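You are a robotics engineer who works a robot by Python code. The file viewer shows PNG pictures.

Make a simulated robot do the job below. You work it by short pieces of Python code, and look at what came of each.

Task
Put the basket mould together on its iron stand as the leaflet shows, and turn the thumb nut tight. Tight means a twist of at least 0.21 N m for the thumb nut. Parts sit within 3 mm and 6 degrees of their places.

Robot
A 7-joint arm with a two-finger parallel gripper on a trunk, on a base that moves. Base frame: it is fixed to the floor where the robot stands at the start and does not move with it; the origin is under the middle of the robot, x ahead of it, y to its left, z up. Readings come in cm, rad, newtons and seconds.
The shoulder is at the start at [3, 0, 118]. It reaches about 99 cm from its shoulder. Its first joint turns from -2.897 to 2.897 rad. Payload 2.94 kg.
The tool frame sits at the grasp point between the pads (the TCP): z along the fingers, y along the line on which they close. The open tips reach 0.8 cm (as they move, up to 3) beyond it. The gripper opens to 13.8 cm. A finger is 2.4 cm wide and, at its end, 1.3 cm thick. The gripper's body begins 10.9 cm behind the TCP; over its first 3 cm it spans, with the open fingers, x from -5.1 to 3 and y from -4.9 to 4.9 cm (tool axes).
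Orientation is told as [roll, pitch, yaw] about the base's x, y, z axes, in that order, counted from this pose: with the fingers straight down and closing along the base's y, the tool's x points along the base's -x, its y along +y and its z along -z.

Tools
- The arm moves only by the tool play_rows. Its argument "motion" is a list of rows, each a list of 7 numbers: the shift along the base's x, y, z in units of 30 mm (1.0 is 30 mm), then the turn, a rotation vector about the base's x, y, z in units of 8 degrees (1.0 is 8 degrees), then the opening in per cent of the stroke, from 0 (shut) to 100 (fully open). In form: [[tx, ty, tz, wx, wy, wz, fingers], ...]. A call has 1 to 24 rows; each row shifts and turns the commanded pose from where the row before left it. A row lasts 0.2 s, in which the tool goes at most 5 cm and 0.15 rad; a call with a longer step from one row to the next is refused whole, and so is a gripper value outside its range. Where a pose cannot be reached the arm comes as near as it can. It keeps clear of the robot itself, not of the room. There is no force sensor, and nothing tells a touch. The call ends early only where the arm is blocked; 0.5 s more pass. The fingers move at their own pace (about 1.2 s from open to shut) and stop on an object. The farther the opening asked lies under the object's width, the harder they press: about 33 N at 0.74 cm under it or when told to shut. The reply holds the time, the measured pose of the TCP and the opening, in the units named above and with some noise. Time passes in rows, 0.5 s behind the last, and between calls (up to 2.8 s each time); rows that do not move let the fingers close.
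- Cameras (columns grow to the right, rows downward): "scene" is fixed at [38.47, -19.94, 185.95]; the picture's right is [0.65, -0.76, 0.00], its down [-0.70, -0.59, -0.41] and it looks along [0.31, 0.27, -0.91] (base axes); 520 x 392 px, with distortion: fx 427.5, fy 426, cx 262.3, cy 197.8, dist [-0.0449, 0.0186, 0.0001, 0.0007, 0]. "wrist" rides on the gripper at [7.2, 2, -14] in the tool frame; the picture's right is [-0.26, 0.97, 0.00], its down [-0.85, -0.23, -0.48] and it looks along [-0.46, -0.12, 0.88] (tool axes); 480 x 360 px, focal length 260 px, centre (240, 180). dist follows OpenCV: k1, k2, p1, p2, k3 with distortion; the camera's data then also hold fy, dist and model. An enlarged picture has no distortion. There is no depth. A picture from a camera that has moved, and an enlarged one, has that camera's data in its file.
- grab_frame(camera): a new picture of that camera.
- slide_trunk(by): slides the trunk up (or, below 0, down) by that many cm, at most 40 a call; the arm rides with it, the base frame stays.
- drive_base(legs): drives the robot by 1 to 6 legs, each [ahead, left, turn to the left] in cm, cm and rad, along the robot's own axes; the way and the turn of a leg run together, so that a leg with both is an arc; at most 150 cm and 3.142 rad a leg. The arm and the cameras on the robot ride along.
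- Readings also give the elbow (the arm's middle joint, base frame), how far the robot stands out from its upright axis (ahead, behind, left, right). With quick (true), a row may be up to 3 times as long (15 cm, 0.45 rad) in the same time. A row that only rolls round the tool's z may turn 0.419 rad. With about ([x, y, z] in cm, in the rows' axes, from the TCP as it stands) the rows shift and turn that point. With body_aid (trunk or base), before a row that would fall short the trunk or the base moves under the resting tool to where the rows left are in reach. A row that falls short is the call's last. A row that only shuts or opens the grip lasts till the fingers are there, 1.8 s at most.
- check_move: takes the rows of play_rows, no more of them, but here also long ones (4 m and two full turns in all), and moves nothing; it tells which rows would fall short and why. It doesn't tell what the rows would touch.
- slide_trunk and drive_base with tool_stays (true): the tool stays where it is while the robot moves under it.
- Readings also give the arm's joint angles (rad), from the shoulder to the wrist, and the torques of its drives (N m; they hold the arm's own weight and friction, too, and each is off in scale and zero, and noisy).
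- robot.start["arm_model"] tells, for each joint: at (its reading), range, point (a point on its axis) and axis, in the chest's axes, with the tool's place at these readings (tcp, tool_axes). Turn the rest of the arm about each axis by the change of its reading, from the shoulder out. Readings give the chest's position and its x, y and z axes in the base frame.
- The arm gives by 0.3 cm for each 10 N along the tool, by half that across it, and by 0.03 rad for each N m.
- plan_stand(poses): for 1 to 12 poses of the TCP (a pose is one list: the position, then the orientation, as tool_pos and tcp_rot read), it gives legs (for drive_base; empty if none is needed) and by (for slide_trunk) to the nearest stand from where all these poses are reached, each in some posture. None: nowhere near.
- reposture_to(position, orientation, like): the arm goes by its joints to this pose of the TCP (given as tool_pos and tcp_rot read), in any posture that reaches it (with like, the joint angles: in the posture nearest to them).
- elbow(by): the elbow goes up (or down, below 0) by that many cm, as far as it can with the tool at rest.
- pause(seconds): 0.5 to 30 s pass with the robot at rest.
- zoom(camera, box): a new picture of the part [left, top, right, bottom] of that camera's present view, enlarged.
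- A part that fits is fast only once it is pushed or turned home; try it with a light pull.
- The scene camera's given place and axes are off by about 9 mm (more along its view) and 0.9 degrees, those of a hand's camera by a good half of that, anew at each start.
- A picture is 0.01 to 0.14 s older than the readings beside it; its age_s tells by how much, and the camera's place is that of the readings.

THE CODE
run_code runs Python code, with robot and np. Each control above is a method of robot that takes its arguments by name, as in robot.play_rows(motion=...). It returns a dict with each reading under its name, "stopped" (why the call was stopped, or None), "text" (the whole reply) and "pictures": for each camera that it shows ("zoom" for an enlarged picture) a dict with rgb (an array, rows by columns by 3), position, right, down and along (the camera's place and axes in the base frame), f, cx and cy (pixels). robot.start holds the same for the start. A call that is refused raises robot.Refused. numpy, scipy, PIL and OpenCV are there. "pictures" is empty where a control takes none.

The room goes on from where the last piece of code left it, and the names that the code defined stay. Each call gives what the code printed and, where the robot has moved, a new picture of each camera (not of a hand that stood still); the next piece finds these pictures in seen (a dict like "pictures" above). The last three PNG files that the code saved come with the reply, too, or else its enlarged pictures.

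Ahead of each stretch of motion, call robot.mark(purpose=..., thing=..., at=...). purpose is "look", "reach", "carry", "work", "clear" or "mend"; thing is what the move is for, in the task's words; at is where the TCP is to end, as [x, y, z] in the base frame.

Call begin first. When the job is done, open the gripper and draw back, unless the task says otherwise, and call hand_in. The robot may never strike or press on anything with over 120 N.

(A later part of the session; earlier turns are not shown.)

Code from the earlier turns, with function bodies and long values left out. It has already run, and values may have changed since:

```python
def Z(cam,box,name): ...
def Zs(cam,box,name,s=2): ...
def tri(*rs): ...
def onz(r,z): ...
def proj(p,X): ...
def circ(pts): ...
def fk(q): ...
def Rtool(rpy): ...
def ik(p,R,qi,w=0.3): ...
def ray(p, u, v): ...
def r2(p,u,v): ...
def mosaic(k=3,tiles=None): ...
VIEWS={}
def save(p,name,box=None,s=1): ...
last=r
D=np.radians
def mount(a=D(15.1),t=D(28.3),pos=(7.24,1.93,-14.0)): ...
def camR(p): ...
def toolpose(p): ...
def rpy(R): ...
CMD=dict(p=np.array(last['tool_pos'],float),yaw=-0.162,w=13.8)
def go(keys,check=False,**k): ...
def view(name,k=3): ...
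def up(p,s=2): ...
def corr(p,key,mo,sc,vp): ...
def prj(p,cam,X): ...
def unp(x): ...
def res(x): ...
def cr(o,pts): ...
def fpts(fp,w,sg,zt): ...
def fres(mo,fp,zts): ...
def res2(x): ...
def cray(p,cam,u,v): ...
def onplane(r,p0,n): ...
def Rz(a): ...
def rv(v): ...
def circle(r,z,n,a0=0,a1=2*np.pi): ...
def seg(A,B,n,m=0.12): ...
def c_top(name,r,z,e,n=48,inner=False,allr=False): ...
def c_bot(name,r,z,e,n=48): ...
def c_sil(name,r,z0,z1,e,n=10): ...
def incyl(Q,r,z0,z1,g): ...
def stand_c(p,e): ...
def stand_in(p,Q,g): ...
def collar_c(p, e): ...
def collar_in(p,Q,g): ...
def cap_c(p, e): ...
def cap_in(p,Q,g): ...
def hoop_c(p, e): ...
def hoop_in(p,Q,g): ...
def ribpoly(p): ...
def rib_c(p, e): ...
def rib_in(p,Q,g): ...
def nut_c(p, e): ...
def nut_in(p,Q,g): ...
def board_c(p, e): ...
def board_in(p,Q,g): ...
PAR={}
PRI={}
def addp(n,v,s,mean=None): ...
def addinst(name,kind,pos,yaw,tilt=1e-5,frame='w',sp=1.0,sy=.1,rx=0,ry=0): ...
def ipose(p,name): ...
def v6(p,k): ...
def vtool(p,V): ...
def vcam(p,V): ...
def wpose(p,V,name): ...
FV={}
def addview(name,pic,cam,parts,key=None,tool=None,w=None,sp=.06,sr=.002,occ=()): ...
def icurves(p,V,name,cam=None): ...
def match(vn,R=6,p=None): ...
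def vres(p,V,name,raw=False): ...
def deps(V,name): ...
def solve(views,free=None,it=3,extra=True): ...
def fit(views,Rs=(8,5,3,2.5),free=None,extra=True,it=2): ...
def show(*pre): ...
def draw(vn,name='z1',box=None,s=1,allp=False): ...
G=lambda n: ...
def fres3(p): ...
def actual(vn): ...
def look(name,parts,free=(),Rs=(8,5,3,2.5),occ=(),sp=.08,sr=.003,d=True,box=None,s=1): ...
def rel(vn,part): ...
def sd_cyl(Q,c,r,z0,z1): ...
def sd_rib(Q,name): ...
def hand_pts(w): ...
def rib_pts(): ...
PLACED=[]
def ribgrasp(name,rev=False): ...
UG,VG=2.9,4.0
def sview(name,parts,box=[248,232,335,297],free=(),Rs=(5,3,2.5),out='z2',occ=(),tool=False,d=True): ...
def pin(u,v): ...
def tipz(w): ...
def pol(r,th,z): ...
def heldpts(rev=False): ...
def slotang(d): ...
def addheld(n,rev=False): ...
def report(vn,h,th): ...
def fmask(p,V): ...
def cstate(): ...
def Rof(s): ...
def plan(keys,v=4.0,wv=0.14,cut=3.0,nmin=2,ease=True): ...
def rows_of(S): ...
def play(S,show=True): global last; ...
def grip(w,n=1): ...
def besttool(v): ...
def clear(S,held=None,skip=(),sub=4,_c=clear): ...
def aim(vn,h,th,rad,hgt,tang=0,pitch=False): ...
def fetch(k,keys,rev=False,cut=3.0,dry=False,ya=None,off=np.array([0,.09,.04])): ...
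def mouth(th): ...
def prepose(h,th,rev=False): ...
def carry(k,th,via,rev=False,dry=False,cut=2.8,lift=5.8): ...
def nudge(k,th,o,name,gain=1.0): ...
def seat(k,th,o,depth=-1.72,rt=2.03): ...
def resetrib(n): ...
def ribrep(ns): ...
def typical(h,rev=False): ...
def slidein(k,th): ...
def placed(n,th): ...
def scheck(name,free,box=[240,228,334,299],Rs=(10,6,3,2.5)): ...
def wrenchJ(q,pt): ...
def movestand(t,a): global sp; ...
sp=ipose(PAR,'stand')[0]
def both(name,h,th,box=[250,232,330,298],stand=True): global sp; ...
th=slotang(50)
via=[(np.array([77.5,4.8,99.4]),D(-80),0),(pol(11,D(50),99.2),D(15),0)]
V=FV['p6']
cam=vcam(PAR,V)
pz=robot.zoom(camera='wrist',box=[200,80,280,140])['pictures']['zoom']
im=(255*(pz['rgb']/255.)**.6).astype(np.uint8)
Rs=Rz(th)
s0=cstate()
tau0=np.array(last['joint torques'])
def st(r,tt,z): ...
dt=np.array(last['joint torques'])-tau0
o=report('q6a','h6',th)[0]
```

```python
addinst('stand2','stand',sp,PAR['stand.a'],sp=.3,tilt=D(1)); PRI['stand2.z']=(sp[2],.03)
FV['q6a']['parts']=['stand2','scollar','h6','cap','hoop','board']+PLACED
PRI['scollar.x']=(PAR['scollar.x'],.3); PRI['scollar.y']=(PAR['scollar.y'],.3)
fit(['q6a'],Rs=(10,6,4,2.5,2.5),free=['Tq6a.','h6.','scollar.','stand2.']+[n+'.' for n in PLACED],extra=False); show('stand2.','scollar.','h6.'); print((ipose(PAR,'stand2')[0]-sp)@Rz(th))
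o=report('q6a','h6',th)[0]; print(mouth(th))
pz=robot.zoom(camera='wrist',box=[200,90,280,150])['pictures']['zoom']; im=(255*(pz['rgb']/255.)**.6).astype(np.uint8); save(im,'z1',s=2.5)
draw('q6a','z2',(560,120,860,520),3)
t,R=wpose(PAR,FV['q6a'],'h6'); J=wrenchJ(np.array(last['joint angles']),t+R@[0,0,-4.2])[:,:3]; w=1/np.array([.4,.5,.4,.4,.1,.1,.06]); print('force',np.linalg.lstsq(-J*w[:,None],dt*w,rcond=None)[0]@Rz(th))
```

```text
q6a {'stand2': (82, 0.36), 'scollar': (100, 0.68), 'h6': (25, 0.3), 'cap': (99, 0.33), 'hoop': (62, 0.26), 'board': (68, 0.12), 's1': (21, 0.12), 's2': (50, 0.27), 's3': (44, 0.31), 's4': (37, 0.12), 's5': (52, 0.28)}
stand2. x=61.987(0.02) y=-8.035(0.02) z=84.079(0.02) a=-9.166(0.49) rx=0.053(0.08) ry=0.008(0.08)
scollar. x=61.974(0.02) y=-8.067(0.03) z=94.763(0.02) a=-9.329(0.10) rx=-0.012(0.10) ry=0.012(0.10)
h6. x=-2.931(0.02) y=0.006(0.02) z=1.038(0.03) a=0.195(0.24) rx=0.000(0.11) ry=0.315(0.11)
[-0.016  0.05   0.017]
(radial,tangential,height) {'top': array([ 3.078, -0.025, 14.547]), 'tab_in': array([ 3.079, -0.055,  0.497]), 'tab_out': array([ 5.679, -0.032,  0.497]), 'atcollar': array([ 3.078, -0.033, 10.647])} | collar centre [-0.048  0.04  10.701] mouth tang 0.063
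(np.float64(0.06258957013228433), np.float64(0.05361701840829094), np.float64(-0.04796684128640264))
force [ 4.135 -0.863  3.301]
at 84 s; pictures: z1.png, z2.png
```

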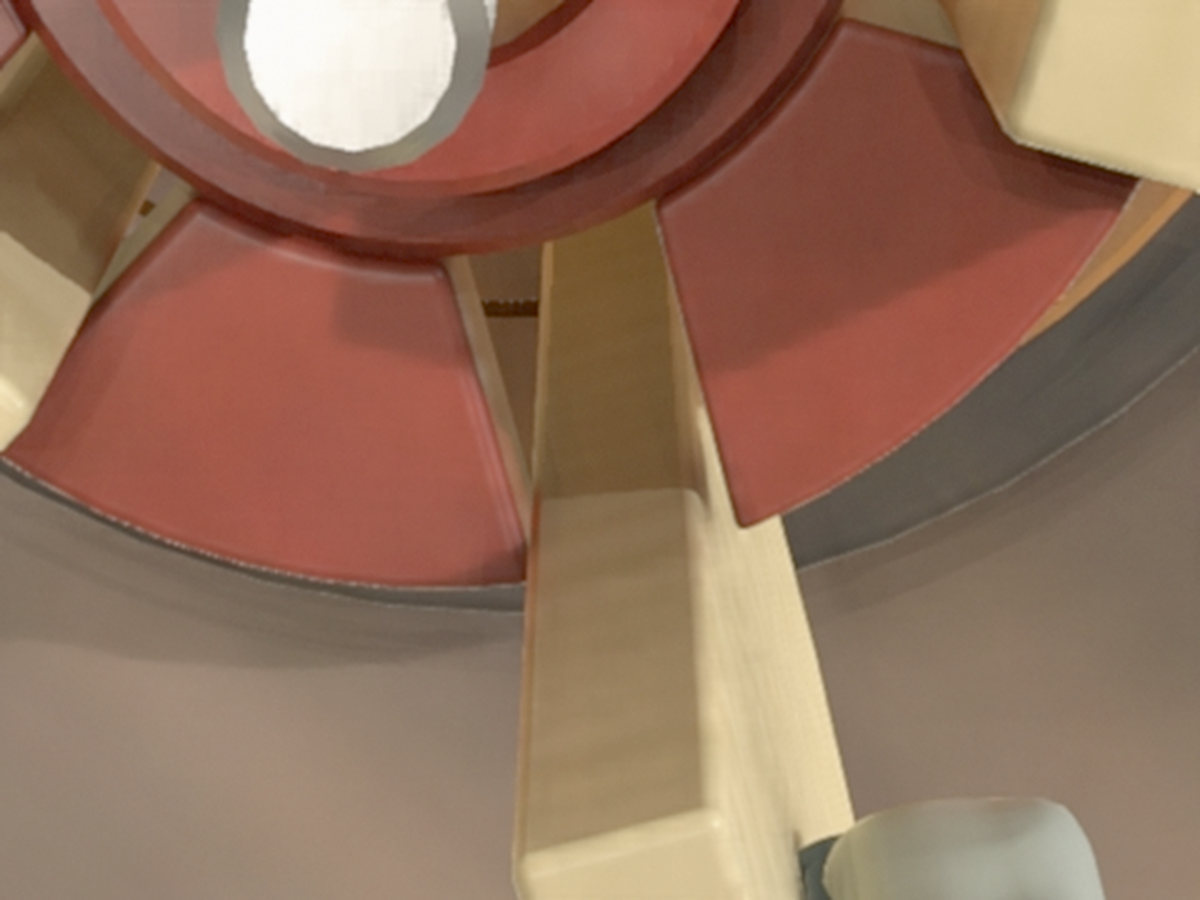

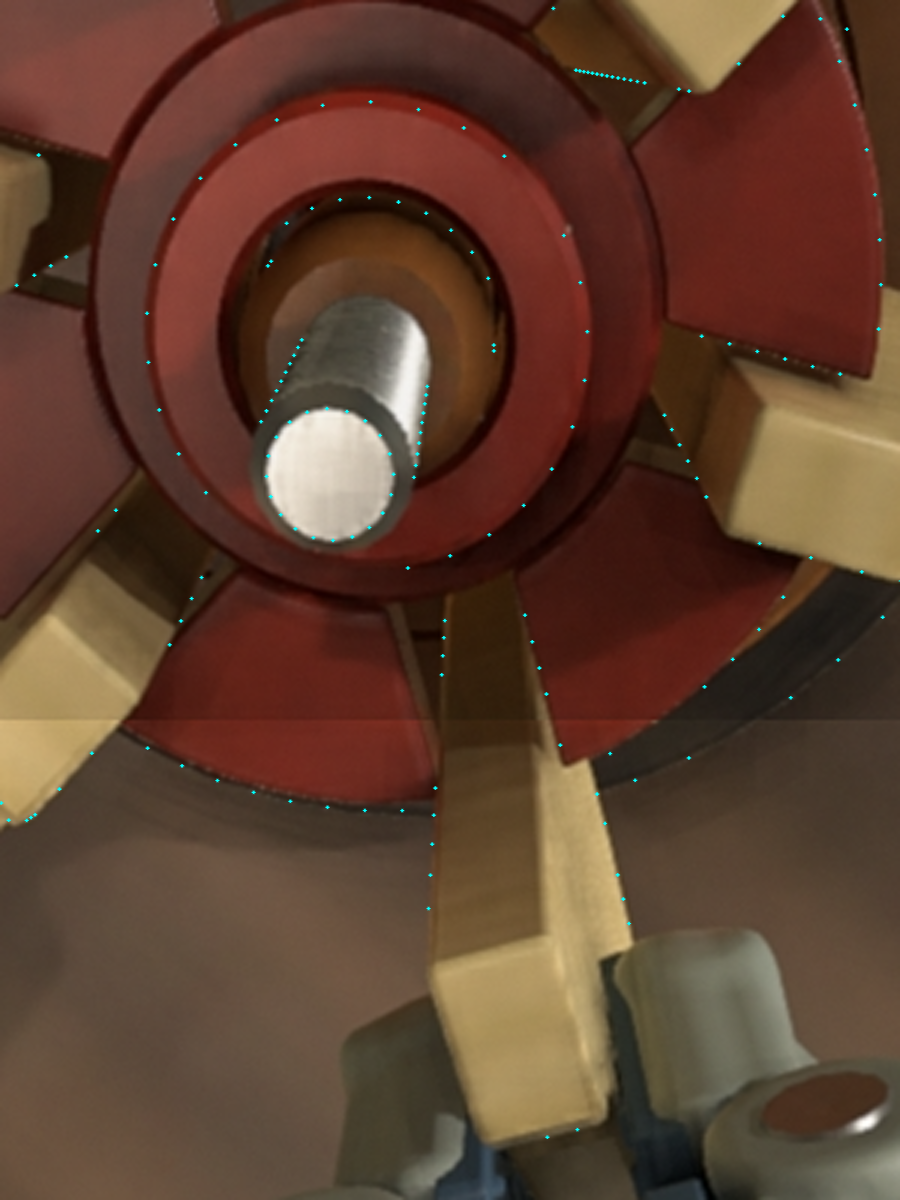

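```python
d=Rs@[.5,.06,0]
robot.mark(purpose='mend',thing='rib 6',at=[float(x) for x in CMD['p']+d])
s=cstate(); s1=s.copy(); s1[:3]+=Rs@[.4,0,0]; s2=s.copy(); s2[:3]+=d; play([s1,s2,s2])
def look6(name):
    v=view(name); addview(name,v,'wrist',['stand2','scollar','h6','cap','hoop','board']+PLACED,tool=besttool(v),sp=.12,sr=.004)
    fit([name],Rs=(10,6),free=[f'T{name}.'],extra=False)
    fit([name],Rs=(4,2.5,2.5),free=[f'T{name}.','h6.','scollar.','stand2.x','stand2.y']+[n+'.' for n in PLACED],extra=False); show('stand2.','scollar.','h6.'); print('stand moved',(ipose(PAR,'stand2')[0]-sp)@Rz(th))
    o=report(name,'h6',th)[0]; print(mouth(th))
    pz=robot.zoom(camera='wrist',box=[200,90,280,150])['pictures']['zoom']; im=(255*(pz['rgb']/255.)**.6).astype(np.uint8); save(im,'z1',s=2.5)
    return o,pz
PAR['stand2.a']=PAR['stand.a']; PAR['stand2.rx']=PAR['stand2.ry']=0; PAR['stand2.z']=sp[2]
o,pz=look6('q6m')
```

```text
t 84.2 rows 3 cmd [65.972 -3.149 97.492] 50.35 [0.04  0.049] | read [65.93, -3.16, 97.57] [0.003, 0.002, 0.882] w 0.79 
   q [0.438, 0.557, 0.682, 1.957, -0.485, 0.799, -0.525] tau [0.69, -9.04, 2.84, -7.8, 0.07, -0.08, -0.1] trunk [-40.0, 5.4]
q6m {'stand2': (85, 0.63), 'scollar': (99, 1.48), 'h6': (29, 0.35), 'cap': (96, 0.33), 'hoop': (58, 0.27), 'board': (69, 0.41), 's1': (13, 0.19), 's2': (48, 0.27), 's3': (36, 0.43), 's4': (33, 0.27), 's5': (52, 0.42)}
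q6m {'stand2': (84, 0.39), 'scollar': (100, 0.81), 'h6': (30, 0.32), 'cap': (99, 0.33), 'hoop': (58, 0.28), 'board': (69, 0.12), 's1': (14, 0.14), 's2': (51, 0.23), 's3': (42, 0.13), 's4': (32, 0.16), 's5': (54, 0.3)}
stand2. x=61.981(0.01) y=-8.020(0.02) z=84.062(0.02) a=-9.724(0.49) rx=0.000(0.08) ry=0.000(0.08)
scollar. x=61.953(0.01) y=-8.036(0.02) z=94.750(0.01) a=-9.329(0.12) rx=-0.017(0.10) ry=0.017(0.10)
h6. x=-2.932(0.02) y=0.008(0.01) z=1.042(0.03) a=0.243(0.24) rx=-0.014(0.09) ry=0.306(0.12)
stand moved [-0.007  0.064  0.   ]
(radial,tangential,height) {'top': array([ 3.308,  0.076, 14.458]), 'tab_in': array([3.22 , 0.071, 0.408]), 'tab_out': array([5.82 , 0.087, 0.392]), 'atcollar': array([ 3.283,  0.074, 10.558])} | collar centre [-0.038  0.076 10.688] mouth tang 0.099
(np.float64(0.09825887160596072), np.float64(0.08929475647303922), np.float64(-0.03830013816474342))
at 84 s; pictures: scene, wrist, z1.png
```

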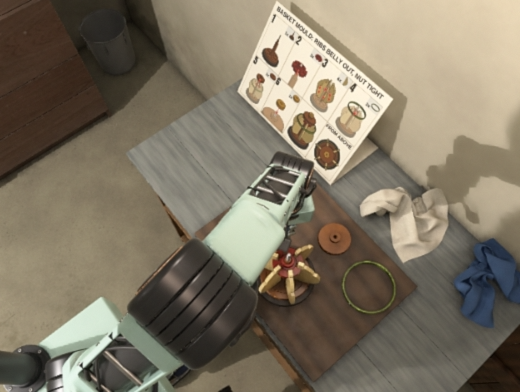

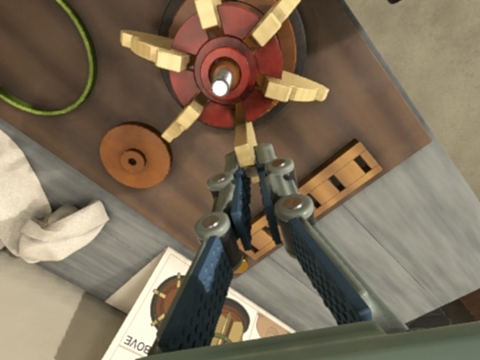

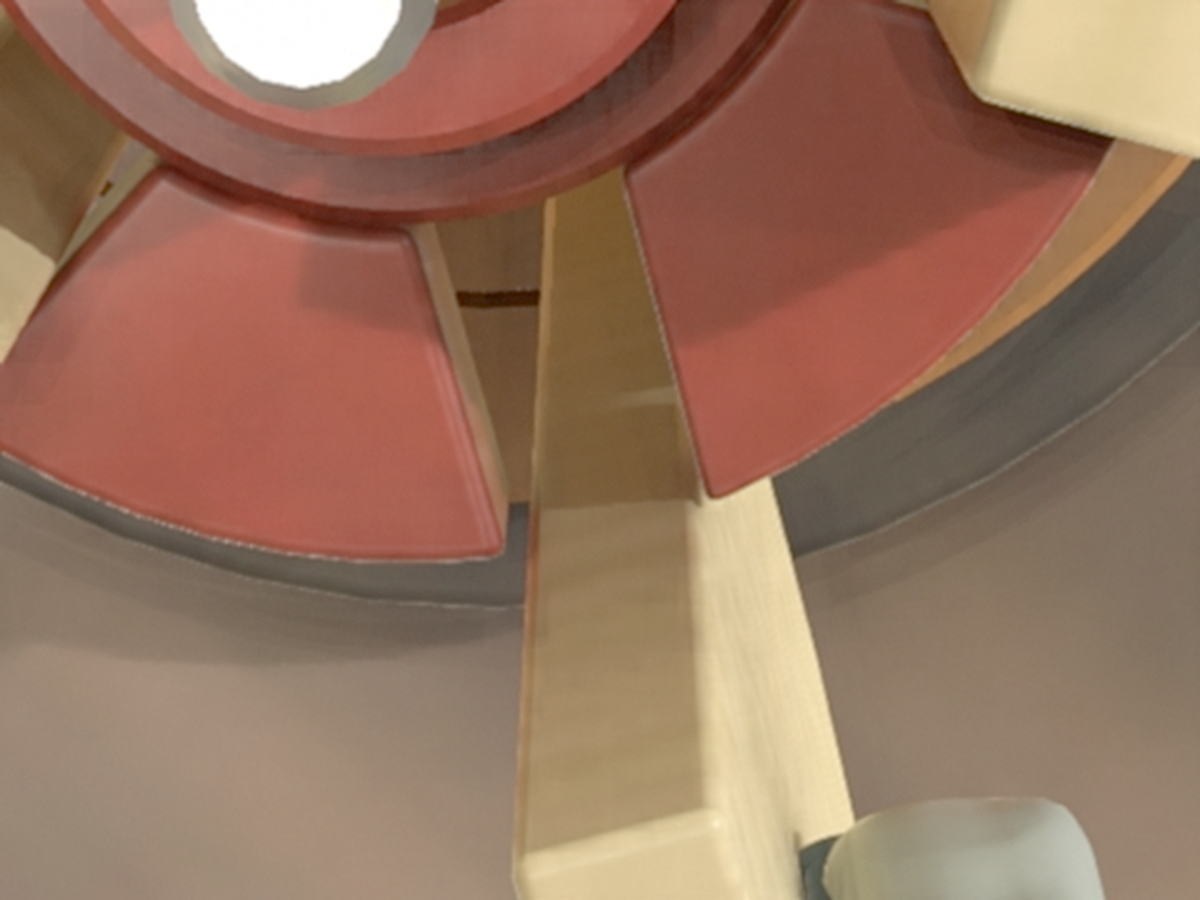

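```python
robot.mark(purpose='carry',thing='rib 6',at=[float(x) for x in pol(2.0+UG,th,95.3)])
s0=cstate(); tau0=np.array(last['joint torques'])
play([st(3.1,-.005,.4),st(2.95,-.005,.39),st(2.8,-.005,.38)])
dt=np.array(last['joint torques'])-tau0; print(dt)
if abs(dt[4])<.35 and abs(dt[5])<.45 and abs(dt[3])<1.5:
    play([st(2.45,-.01,.35),st(2.15,-.015,.32),st(2.01,-.015,.3)])
o,pz=look6('q6n')
```

```text
t 85.1 rows 3 cmd [65.707 -3.476 97.463] 50.35 [0.04  0.049] | read [65.55, -3.42, 97.58] [0.001, 0.0, 0.882] w 0.79 
   q [0.449, 0.552, 0.682, 1.967, -0.483, 0.792, -0.532] tau [0.37, -8.57, 2.75, -8.52, -0.06, 0.08, -0.09] trunk [-40.0, 5.4]
[-0.32  0.47 -0.09 -0.72 -0.13  0.16  0.01]
t 86.0 rows 3 cmd [65.21  -4.09  97.383] 50.35 [0.04  0.049] | read [65.33, -4.14, 97.41] [0.001, 0.0, 0.882] w 0.79 
   q [0.466, 0.545, 0.684, 1.981, -0.48, 0.784, -0.546] tau [0.97, -9.05, 2.6, -8.3, -0.01, 0.1, -0.13] trunk [-40.0, 5.4]
q6n {'stand2': (80, 0.71), 'scollar': (103, 1.33), 'h6': (17, 0.31), 'cap': (99, 0.41), 'hoop': (56, 0.3), 'board': (71, 0.2), 's1': (36, 1.72), 's2': (56, 0.37), 's3': (47, 0.5), 's4': (52, 0.43), 's5': (32, 0.35)}
q6n {'stand2': (82, 0.53), 'scollar': (104, 0.87), 'h6': (18, 0.27), 'cap': (102, 0.27), 'hoop': (61, 0.26), 'board': (70, 0.15), 's1': (19, 0.55), 's2': (56, 0.23), 's3': (45, 0.2), 's4': (51, 0.35), 's5': (36, 0.22)}
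stand2. x=61.986(0.01) y=-8.048(0.02) z=84.062(0.02) a=-9.724(0.49) rx=0.000(0.08) ry=0.000(0.08)
scollar. x=61.966(0.02) y=-8.078(0.02) z=94.742(0.01) a=-9.557(0.09) rx=-0.015(0.09) ry=0.021(0.10)
h6. x=-2.931(0.02) y=0.013(0.01) z=1.038(0.03) a=0.088(0.29) rx=0.012(0.14) ry=0.282(0.11)
stand moved [-0.026  0.043  0.   ]
(radial,tangential,height) {'top': array([ 2.16 ,  0.01 , 14.392]), 'tab_in': array([2.119, 0.012, 0.342]), 'tab_out': array([4.719, 0.023, 0.334]), 'atcollar': array([ 2.148,  0.01 , 10.492])} | collar centre [-0.061  0.038 10.68 ] mouth tang 0.048
(np.float64(0.04811526673968882), np.float64(0.044318776441192684), np.float64(-0.06128249338607809))
at 86 s; pictures: scene, wrist, z1.png
```

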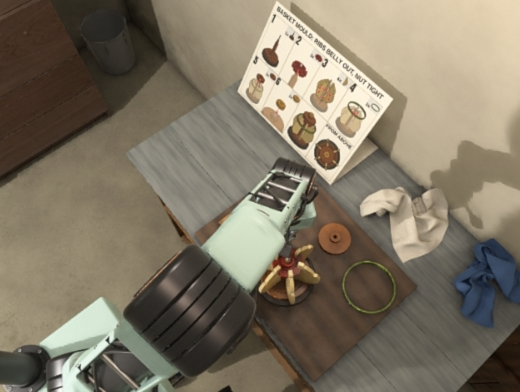

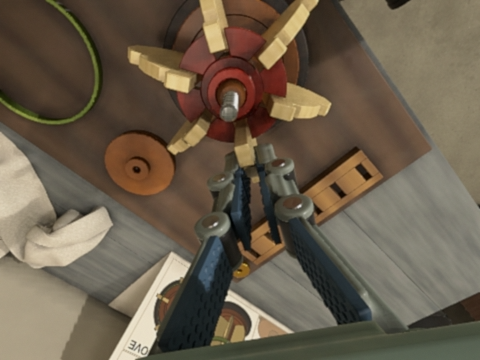

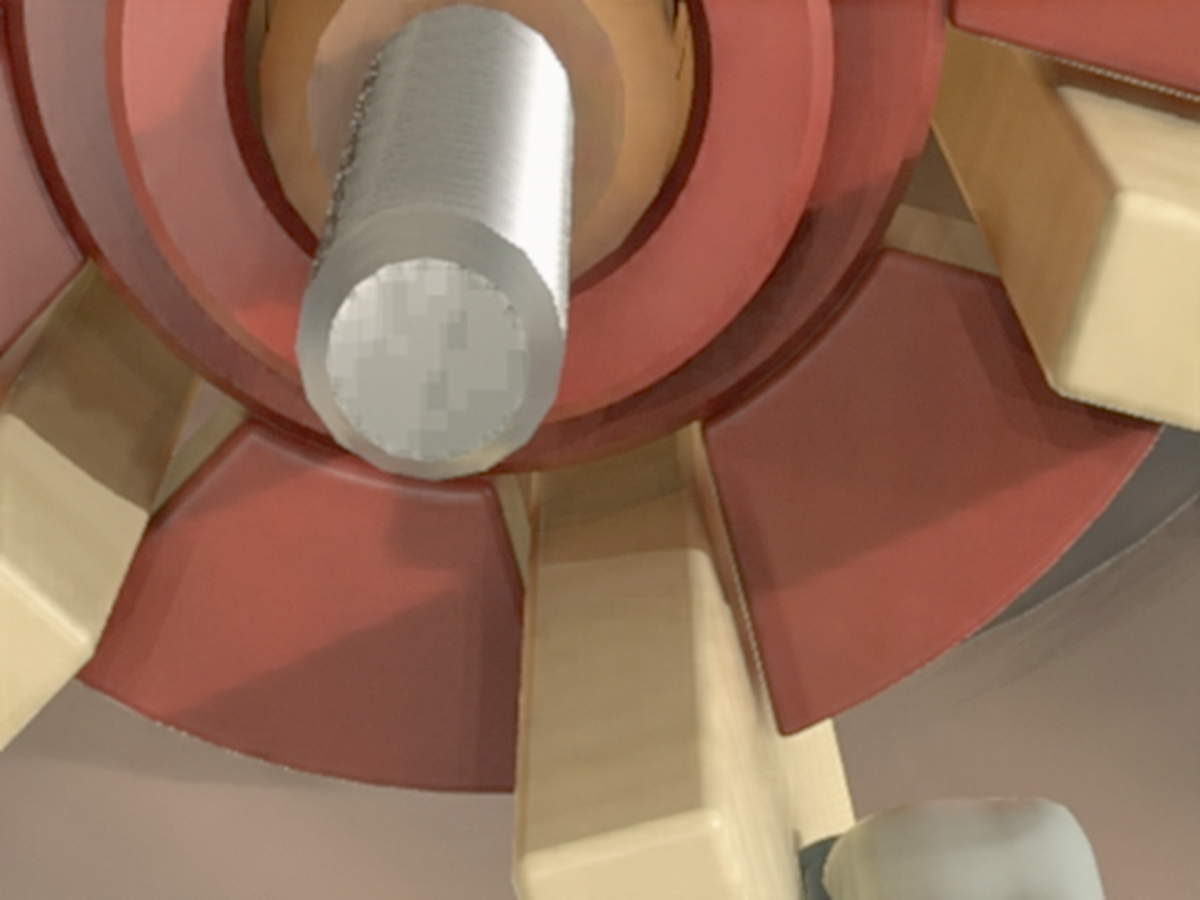

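```python
p=robot.zoom(camera='scene',box=[250,232,335,312])['pictures']['zoom']
addview('Sq6',p,'scene',['stand2','scollar','h6']+PLACED,key='q6n',tool=FV['q6n']['tool'],w=.8)
fit(['Sq6'],Rs=(4,2.5),free=['stand2.x','stand2.y'],extra=False); print('scene only',(ipose(PAR,'stand2')[0]-sp)@Rs)
fit(['Sq6','q6n'],Rs=(3,2.5),free=['stand2.x','stand2.y','Tq6n.','h6.','scollar.']+[n+'.' for n in PLACED],extra=False); print('both',(ipose(PAR,'stand2')[0]-sp)@Rs)
o=report('q6n','h6',th)[0]; draw('Sq6','z1',s=2); draw('q6n','z2',(380,0,1040,600),1.7)
```

```text
Sq6 {'stand2': (57, 0.42), 'scollar': (84, 0.61), 's1': (64, 1.08), 's2': (64, 0.78), 's3': (57, 0.29), 's4': (61, 0.33), 's5': (6, 1.19)}
scene only [0.011 0.006 0.   ]
Sq6 {'stand2': (65, 0.3), 'scollar': (84, 0.93), 's1': (64, 0.24), 's2': (64, 0.29), 's3': (56, 0.21), 's4': (61, 0.12), 's5': (7, 0.42)}
q6n {'stand2': (81, 0.44), 'scollar': (104, 0.98), 'h6': (17, 0.21), 'cap': (101, 0.33), 'hoop': (59, 0.26), 'board': (70, 0.26), 's1': (36, 0.87), 's2': (56, 0.3), 's3': (45, 0.2), 's4': (52, 0.48), 's5': (38, 0.21)}
both [-0.005  0.002  0.   ]
(radial,tangential,height) {'top': array([ 2.183, -0.036, 14.366]), 'tab_in': array([ 2.137, -0.009,  0.316]), 'tab_out': array([4.737, 0.001, 0.307]), 'atcollar': array([ 2.17 , -0.028, 10.466])} | collar centre [-0.044  0.002 10.666] mouth tang 0.007
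at 86 s; pictures: z1.png, z2.png
```

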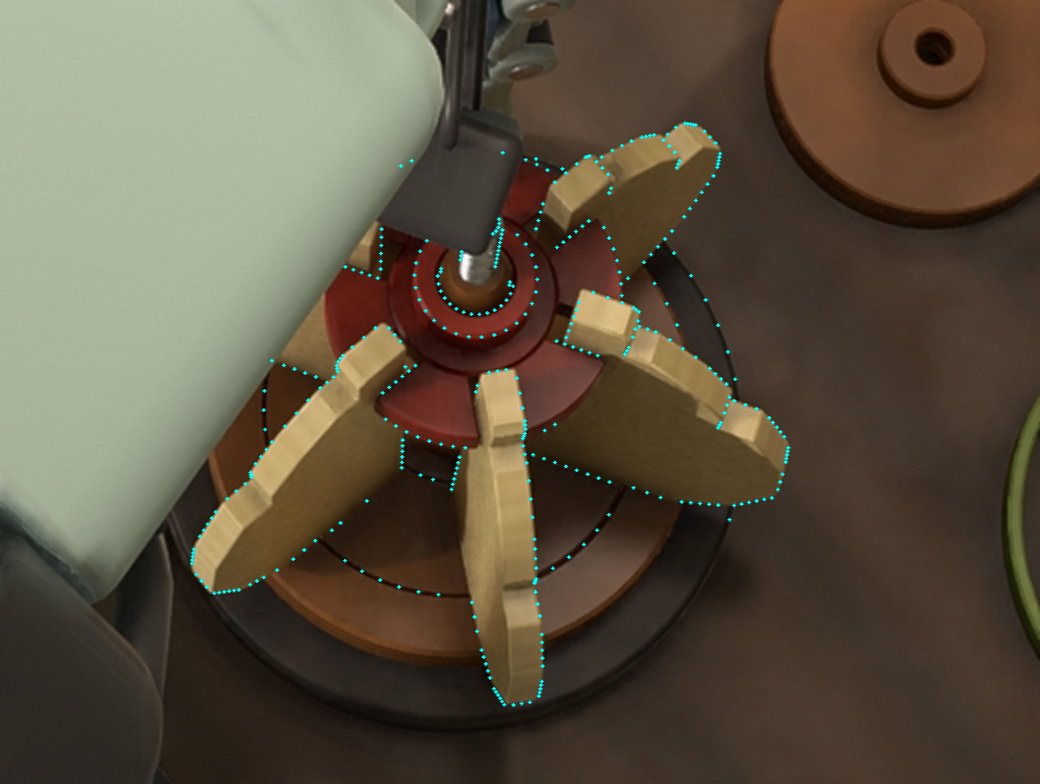

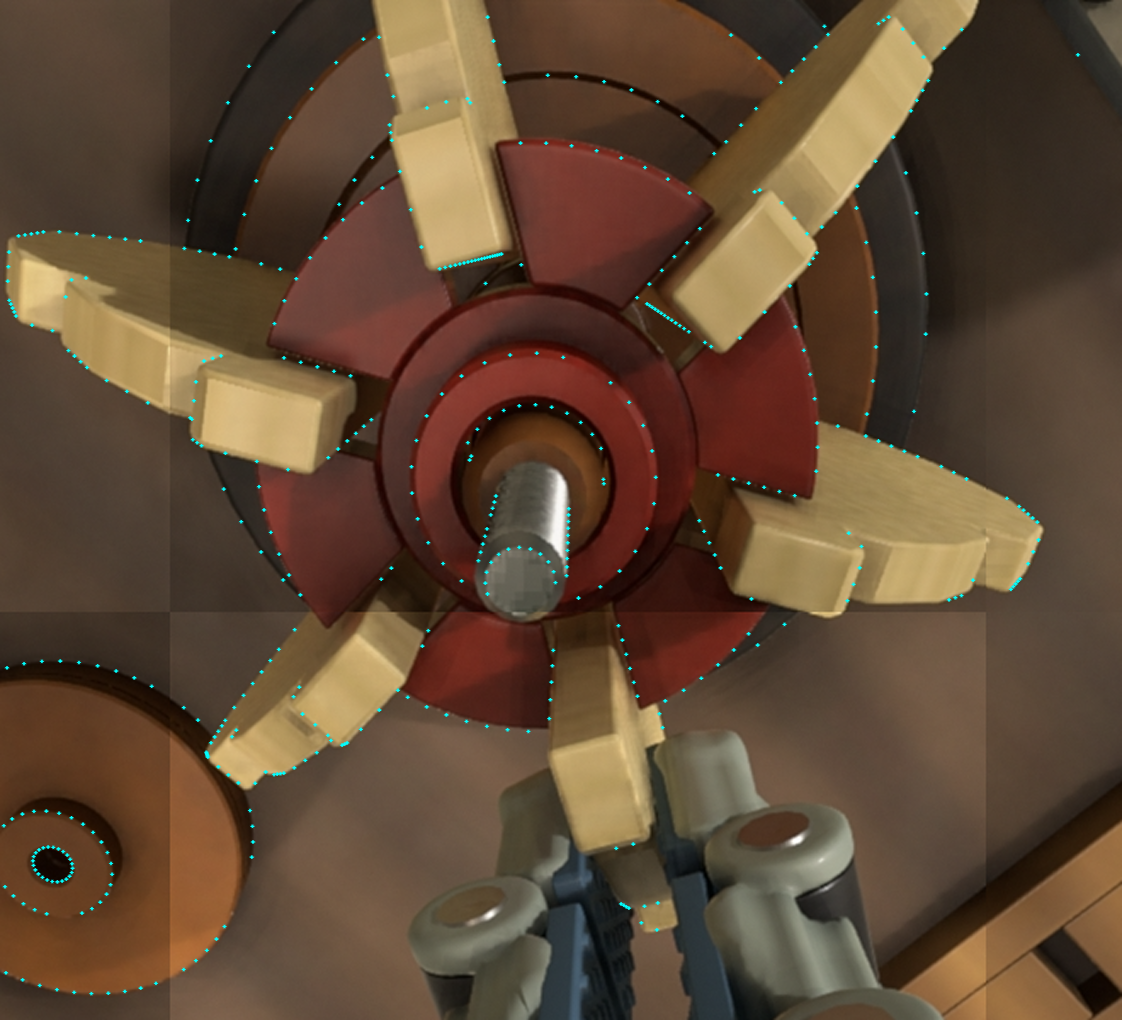

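```python
s0=cstate(); tau0=np.array(last['joint torques'])
play([st(2.0,0,.28),st(2.0,0,.12),st(2.0,0,-.15),st(2.0,0,-.4)])
dt=np.array(last['joint torques'])-tau0; print(dt)
if dt[3]<1.6 and dt[1]<1.6:
    play([st(2.01,0,-.9),st(2.02,0,-1.4),st(2.02,0,-1.72)]); print(np.array(last['joint torques'])-tau0)
look('q6b',['stand','scollar','h6','cap','hoop','board']+PLACED,[],box=(400,0,1040,600),s=1.6,Rs=(14,8,4,2.5),sp=.2); o=report('q6b','h6',th)[0]
```

```text
t 87.2 rows 4 cmd [65.122 -4.195 96.668] 50.35 [0.04  0.049] | read [65.16, -4.19, 96.85] [0.003, 0.002, 0.882] w 0.79 
   q [0.461, 0.555, 0.672, 1.988, -0.492, 0.766, -0.541] tau [1.04, -9.36, 2.78, -7.75, 0.05, 0.04, -0.13] trunk [-40.0, 5.4]
[ 0.07 -0.31  0.18  0.55  0.06 -0.06  0.  ]
t 88.0 rows 3 cmd [65.135 -4.179 95.348] 50.35 [0.04  0.049] | read [65.17, -4.3, 95.61] [0.001, 0.0, 0.882] w 0.79 
   q [0.445, 0.578, 0.653, 1.991, -0.511, 0.742, -0.524] tau [0.15, -7.33, 1.85, -6.51, -0.06, 0.01, -0.03] trunk [-40.0, 5.4]
[-0.82  1.72 -0.75  1.79 -0.05 -0.09  0.1 ]
q6b {'stand': (77, 0.76), 'scollar': (82, 0.84), 'h6': (11, 0.28), 'cap': (100, 0.31), 'hoop': (58, 0.23), 'board': (72, 0.58), 's1': (23, 0.39), 's2': (55, 0.31), 's3': (44, 0.46), 's4': (50, 0.75), 's5': (46, 0.51)}
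tool [65.219 -4.291 95.512] [ 0.018 -0.087 50.41 ] minus cmd [ 0.084 -0.111  0.165] 0.06
(radial,tangential,height) {'top': array([ 1.998, -0.04 , 12.482]), 'tab_in': array([ 1.948, -0.022, -1.568]), 'tab_out': array([ 4.548, -0.015, -1.577]), 'atcollar': array([ 1.984, -0.035,  8.582])} | collar centre [-0.044  0.002 10.666] mouth tang 0.007
at 88 s; pictures: scene, wrist, z1.png
```

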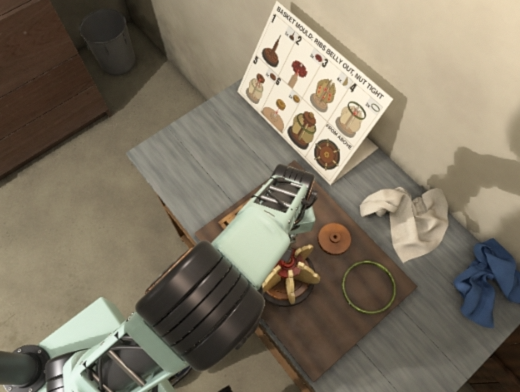

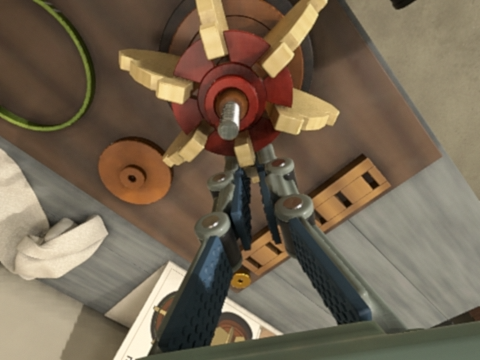

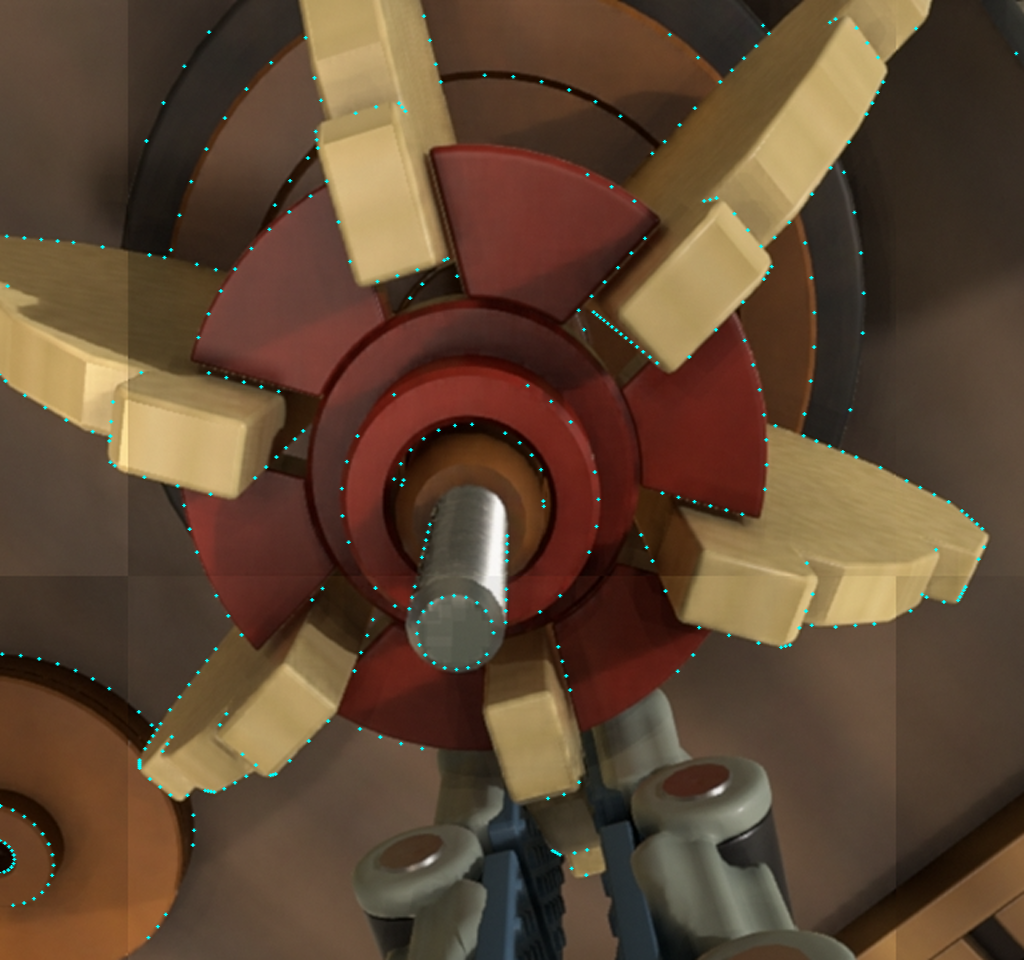

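```python
placed('s6',th)
hp=ipose(PAR,'hoop')[0]; cam=vcam(PAR,FV['Shoop'])
for q in [(290,607),(319,636),(351,662)]:
    Y=onz(cray(FV['Shoop']['pic'],cam,(q[0]+.5)/2,(q[1]+.5)/2),81.5)-hp; print(np.hypot(Y[0],Y[1]),np.degrees(np.arctan2(Y[1],Y[0])))
show('hoop.','h_')
# rectify the leaflet from a wrist picture
im=VIEWS['r5g']['rgb']; save(VIEWS['r5g'],'z1',(20,390,520,950),2.2)
p=robot.zoom(camera='scene',box=[280,100,345,180])['pictures']['zoom']; save(p,'z2',s=2.5)
```

```text
6.553795387352925 169.20886371338668
6.545787306398392 176.22156830750055
6.5461700075778495 -176.73939622389645
hoop. x=73.328(0.05) y=-25.590(0.05) z=82.089(0.12)
h_ ro=6.484(0.01) ri=6.182(0.01) t=1.164(0.04)
at 88 s; pictures: z1.png, z2.png
```

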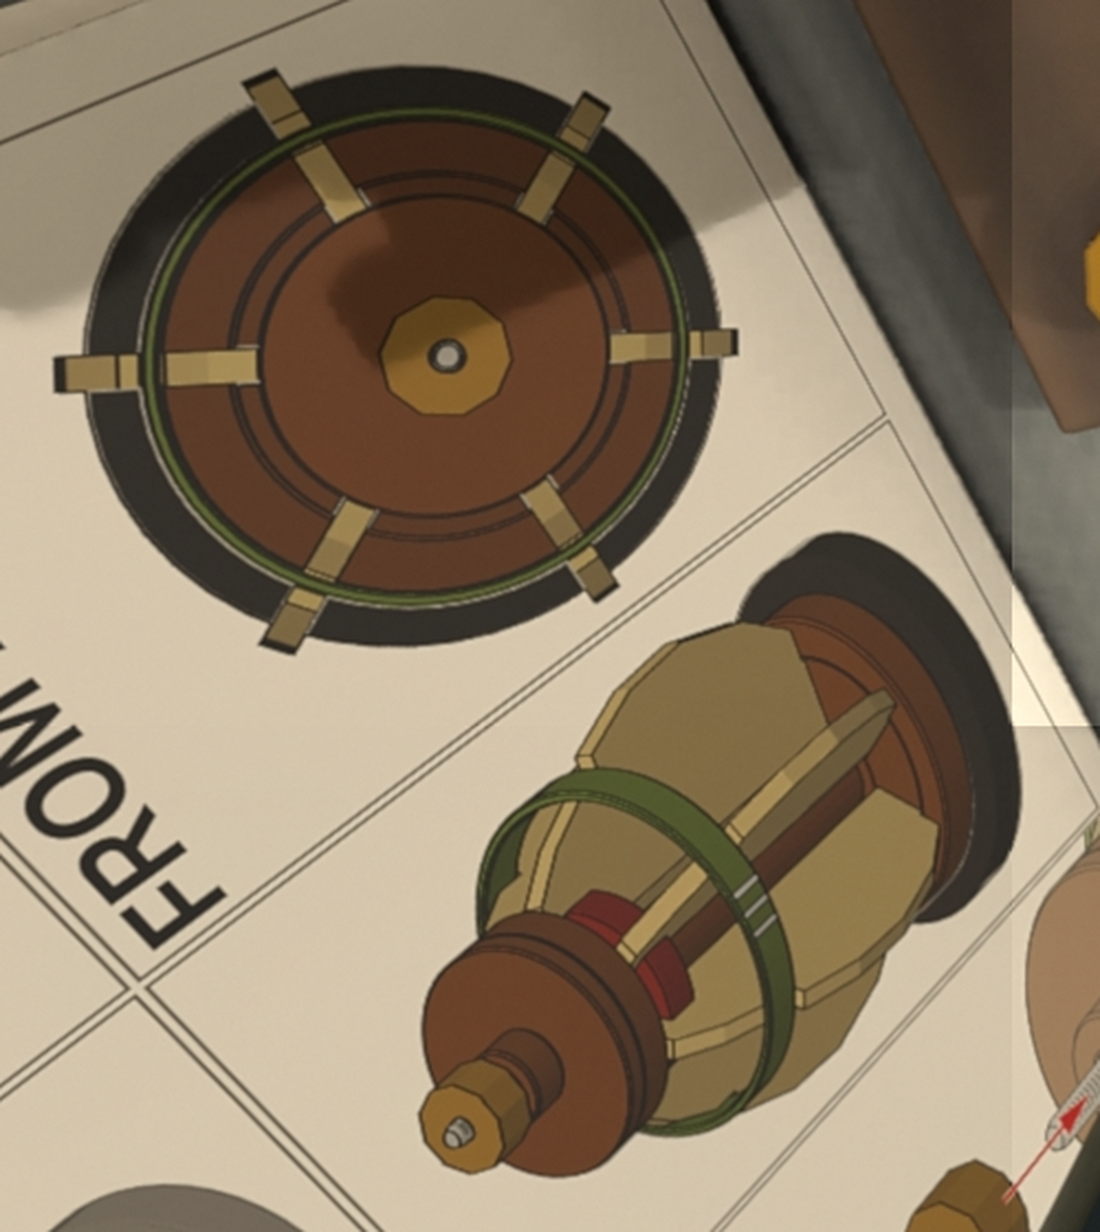

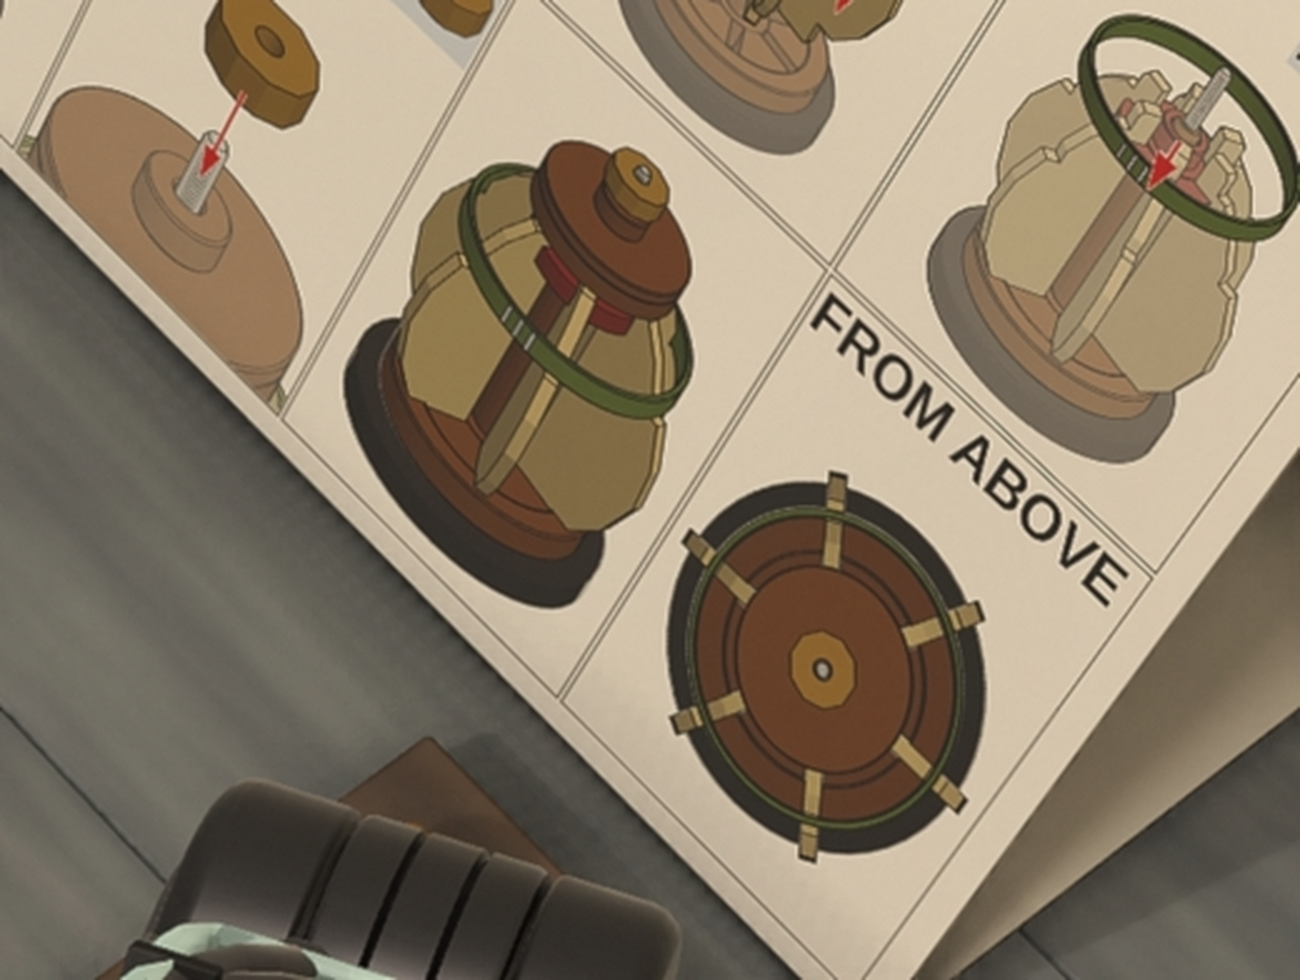

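```python
robot.mark(purpose='clear',thing='rib 6',at=[float(CMD['p'][0]),float(CMD['p'][1]),104.5])
grip(1.8)
zg=80.91+.17+tipz(12.6); yh=D(19.3)
robot.mark(purpose='reach',thing='hoop',at=[float(hp[0]),float(hp[1]),float(zg)])
keys=[(np.r_[CMD['p'][:2],105],CMD['yaw'],1.8),(np.array([71,-16,105]),D(33),9.5,np.zeros(2)),(np.r_[hp[:2],99],yh,13.8),(np.r_[hp[:2],87.5],yh,13.8)]
S=plan(keys,cut=[2.5,4,4],v=4); print(clear(S))
play(S)
look('hh',['stand','hoop','cap','board']+PLACED,[],Rs=(8,4,2.5))
scheck('Sc6',PLACED,box=[243,230,335,305])
```

```text
t 88.6 rows 1 cmd [65.135 -4.179 95.348] 50.35 [0.04  0.049] | read [65.15, -4.31, 95.47] [0.003, 0.002, 0.882] w 1.81 
   q [0.442, 0.581, 0.649, 1.993, -0.515, 0.74, -0.522] tau [0.41, -9.32, 2.66, -7.38, 0.05, -0.13, 0.0] trunk [-40.0, 5.4]
[(0.3, 'collar'), (0.4, 's6'), (1.8, 's6'), (2.6, 'post'), (2.6, 'post'), (3.6, 'post'), (5.1, 's3'), (5.6, 's2'), (6.2, 's2'), (6.6, 's2'), (5.2, 's2'), (4.5, 's2'), (4.2, 's2')]
t 91.9 rows 13 cmd [ 73.328 -25.59   87.5  ] 19.3 [0. 0.] | read [73.35, -25.78, 87.54] [0.001, -0.001, 0.338] w 13.83 
   q [0.567, 0.967, 0.443, 1.449, -0.492, 0.84, -0.461] tau [0.84, -13.52, 2.84, -7.77, 0.02, -0.07, -0.01] trunk [-40.0, 5.4]
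hh {'hoop': (2, 1.08), 'cap': (31, 0.42), 'board': (33, 0.31), 's2': (8, 1.44)}
tool [ 73.42  -25.713  87.503] [-0.203  0.094 19.299] minus cmd [ 0.092 -0.123  0.003] -0.0
Sc6 {'stand': (99, 0.25), 'scollar': (101, 0.49), 's1': (38, 0.23), 's2': (64, 0.24), 's3': (57, 0.24), 's4': (61, 0.15), 's5': (63, 0.29), 's6': (40, 1.13)}
scollar. x=61.959(0.01) y=-8.127(0.01) z=94.771(0.02) a=-9.644(0.17) rx=0.019(0.10) ry=0.009(0.10)
Sc6 {'stand': (97, 0.25), 'scollar': (105, 0.5), 's1': (39, 0.16), 's2': (64, 0.21), 's3': (55, 0.18), 's4': (61, 0.12), 's5': (60, 0.19), 's6': (51, 0.16)}
  s1 top [ 2.432 -0.015 12.496] foot [ 1.993 -0.015 -1.497] yaw err -0.91 lean 1.8
  s2 top [ 2.441 -0.078 12.508] foot [ 2.058 -0.011 -1.487] yaw err 0.53 lean 1.57
  s3 top [ 2.39  -0.031 12.502] foot [ 2.092 -0.009 -1.495] yaw err 0.45 lean 1.22
  s4 top [ 2.44   0.002 12.503] foot [ 1.971  0.03  -1.489] yaw err -0.44 lean 1.92
  s5 top [ 2.431 -0.013 12.502] foot [ 2.055 -0.007 -1.492] yaw err -0.62 lean 1.54
  s6 top [ 2.36  -0.062 12.501] foot [ 2.049 -0.042 -1.496] yaw err 0.19 lean 1.27
collar [-0.076 -0.072 10.709] 0.08011737015567284
at 92 s; pictures: scene, wrist, z1.png, z2.png
```

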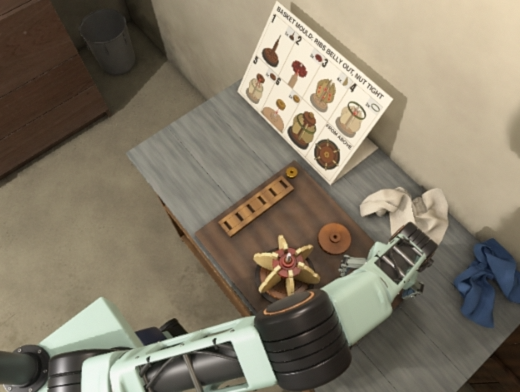

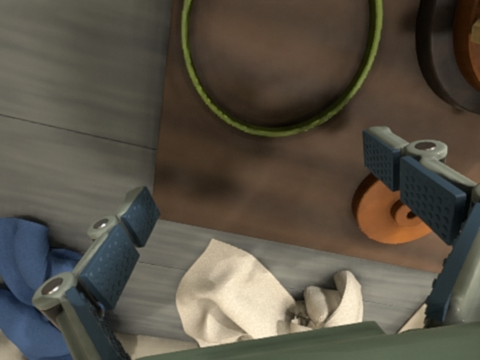

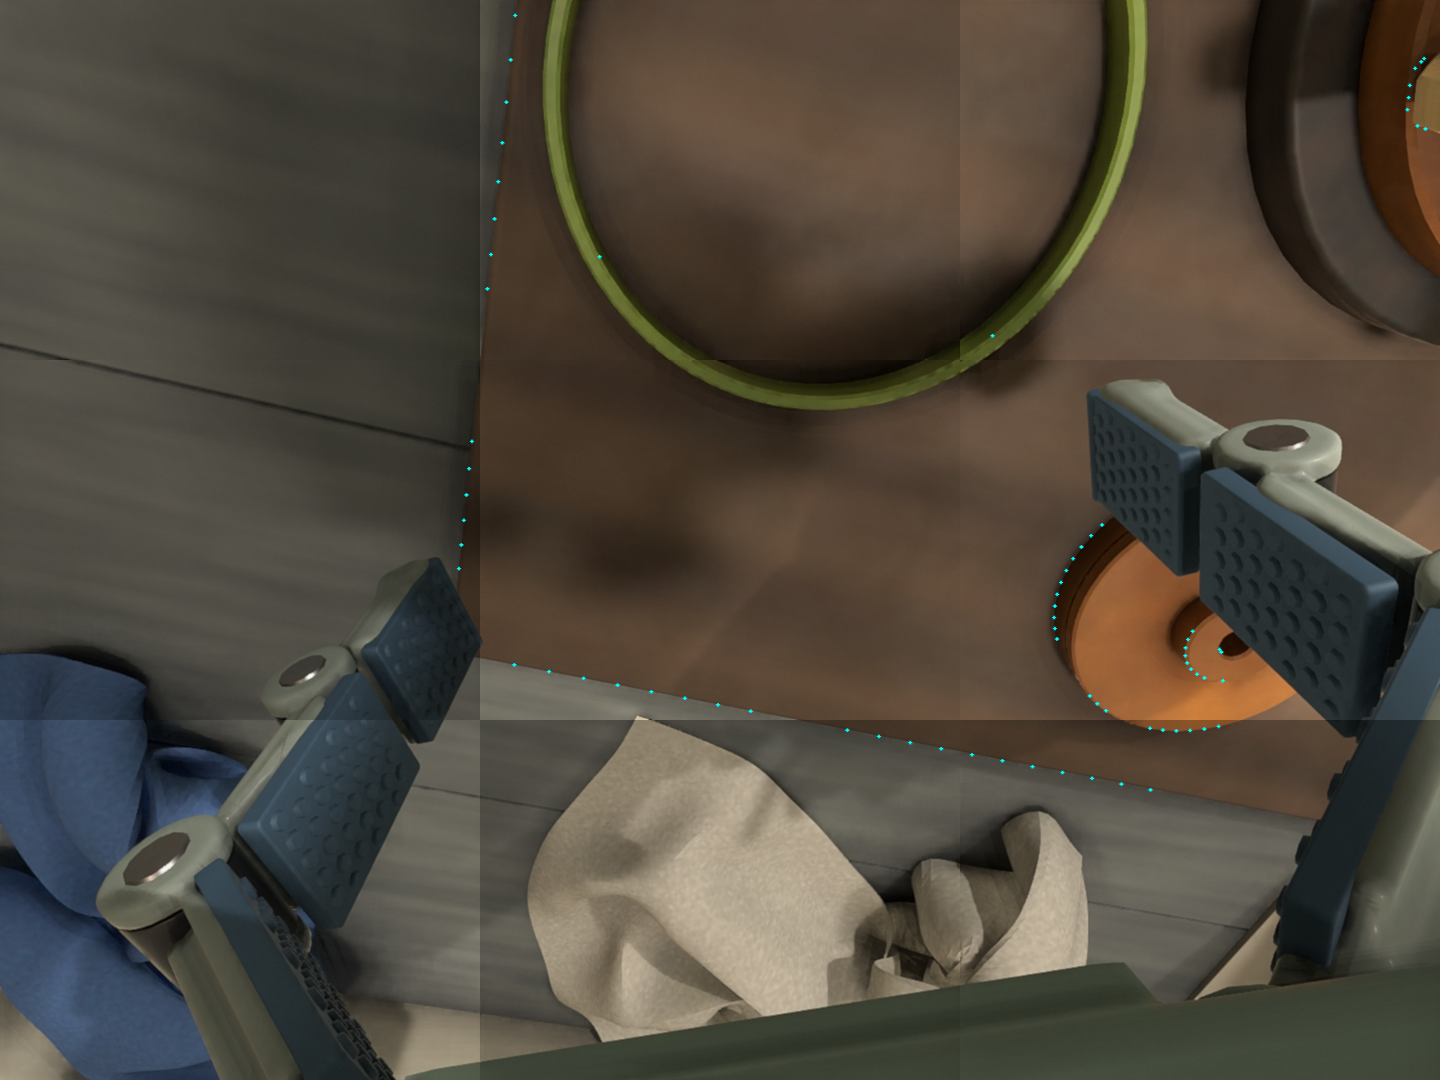

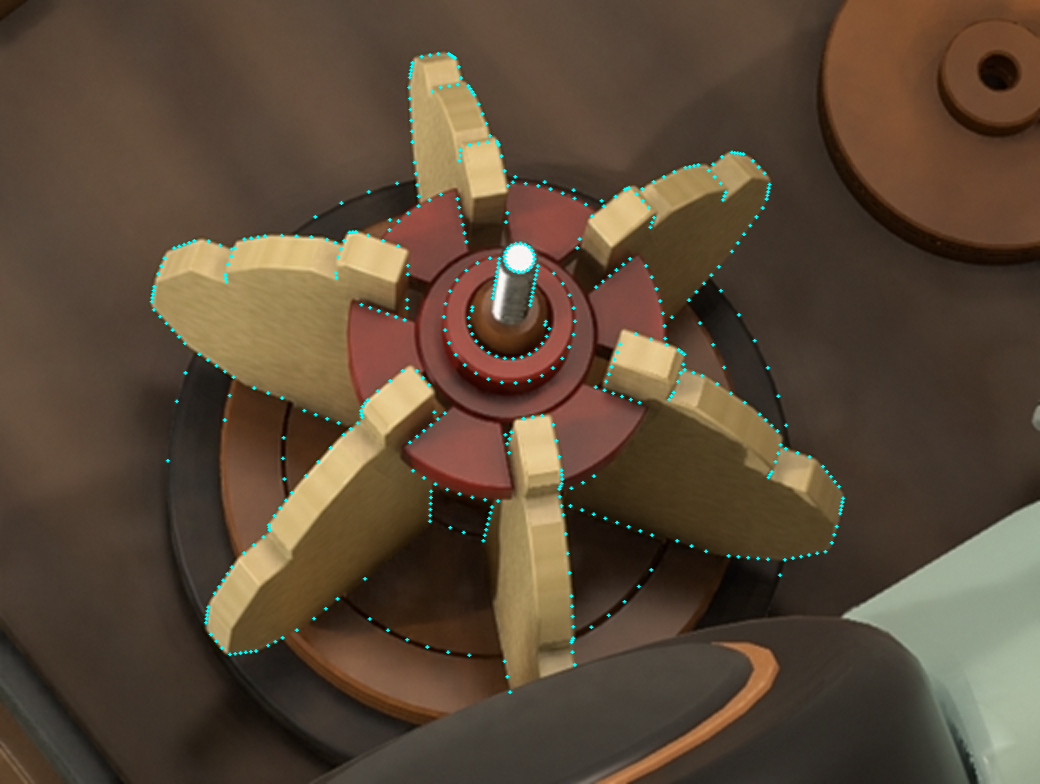

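```python
V=FV['hh']; cam=vcam(PAR,V)
pts=[onz(cray(V['pic'],cam,*q),82.09) for q in [(543,90),(562,210),(640,330),(820,410),(1000,345),(1120,180),(1147,40)]]
print(circ(pts), ipose(PAR,'hoop')[0])
draw('hh','z1',allp=True)
p=robot.zoom(camera='scene',box=[290,230,430,340])['pictures']['zoom']; save(p,'z2',s=2)
print([ (k,PAR[k]) for k in PAR if k.startswith('hoop.')], V['pic']['age_s'])
```

```text
(array([ 65.648, -24.422]), np.float64(6.506), 0.029) [ 73.328 -25.59   82.089]
[('hoop.x', np.float64(73.32783590361338)), ('hoop.y', np.float64(-25.590052280728123)), ('hoop.z', np.float64(82.08868215555697)), ('hoop.a', 0.0), ('hoop.rx', 0.0), ('hoop.ry', 0.0)] 0.048
at 92 s; pictures: z1.png, z2.png
```

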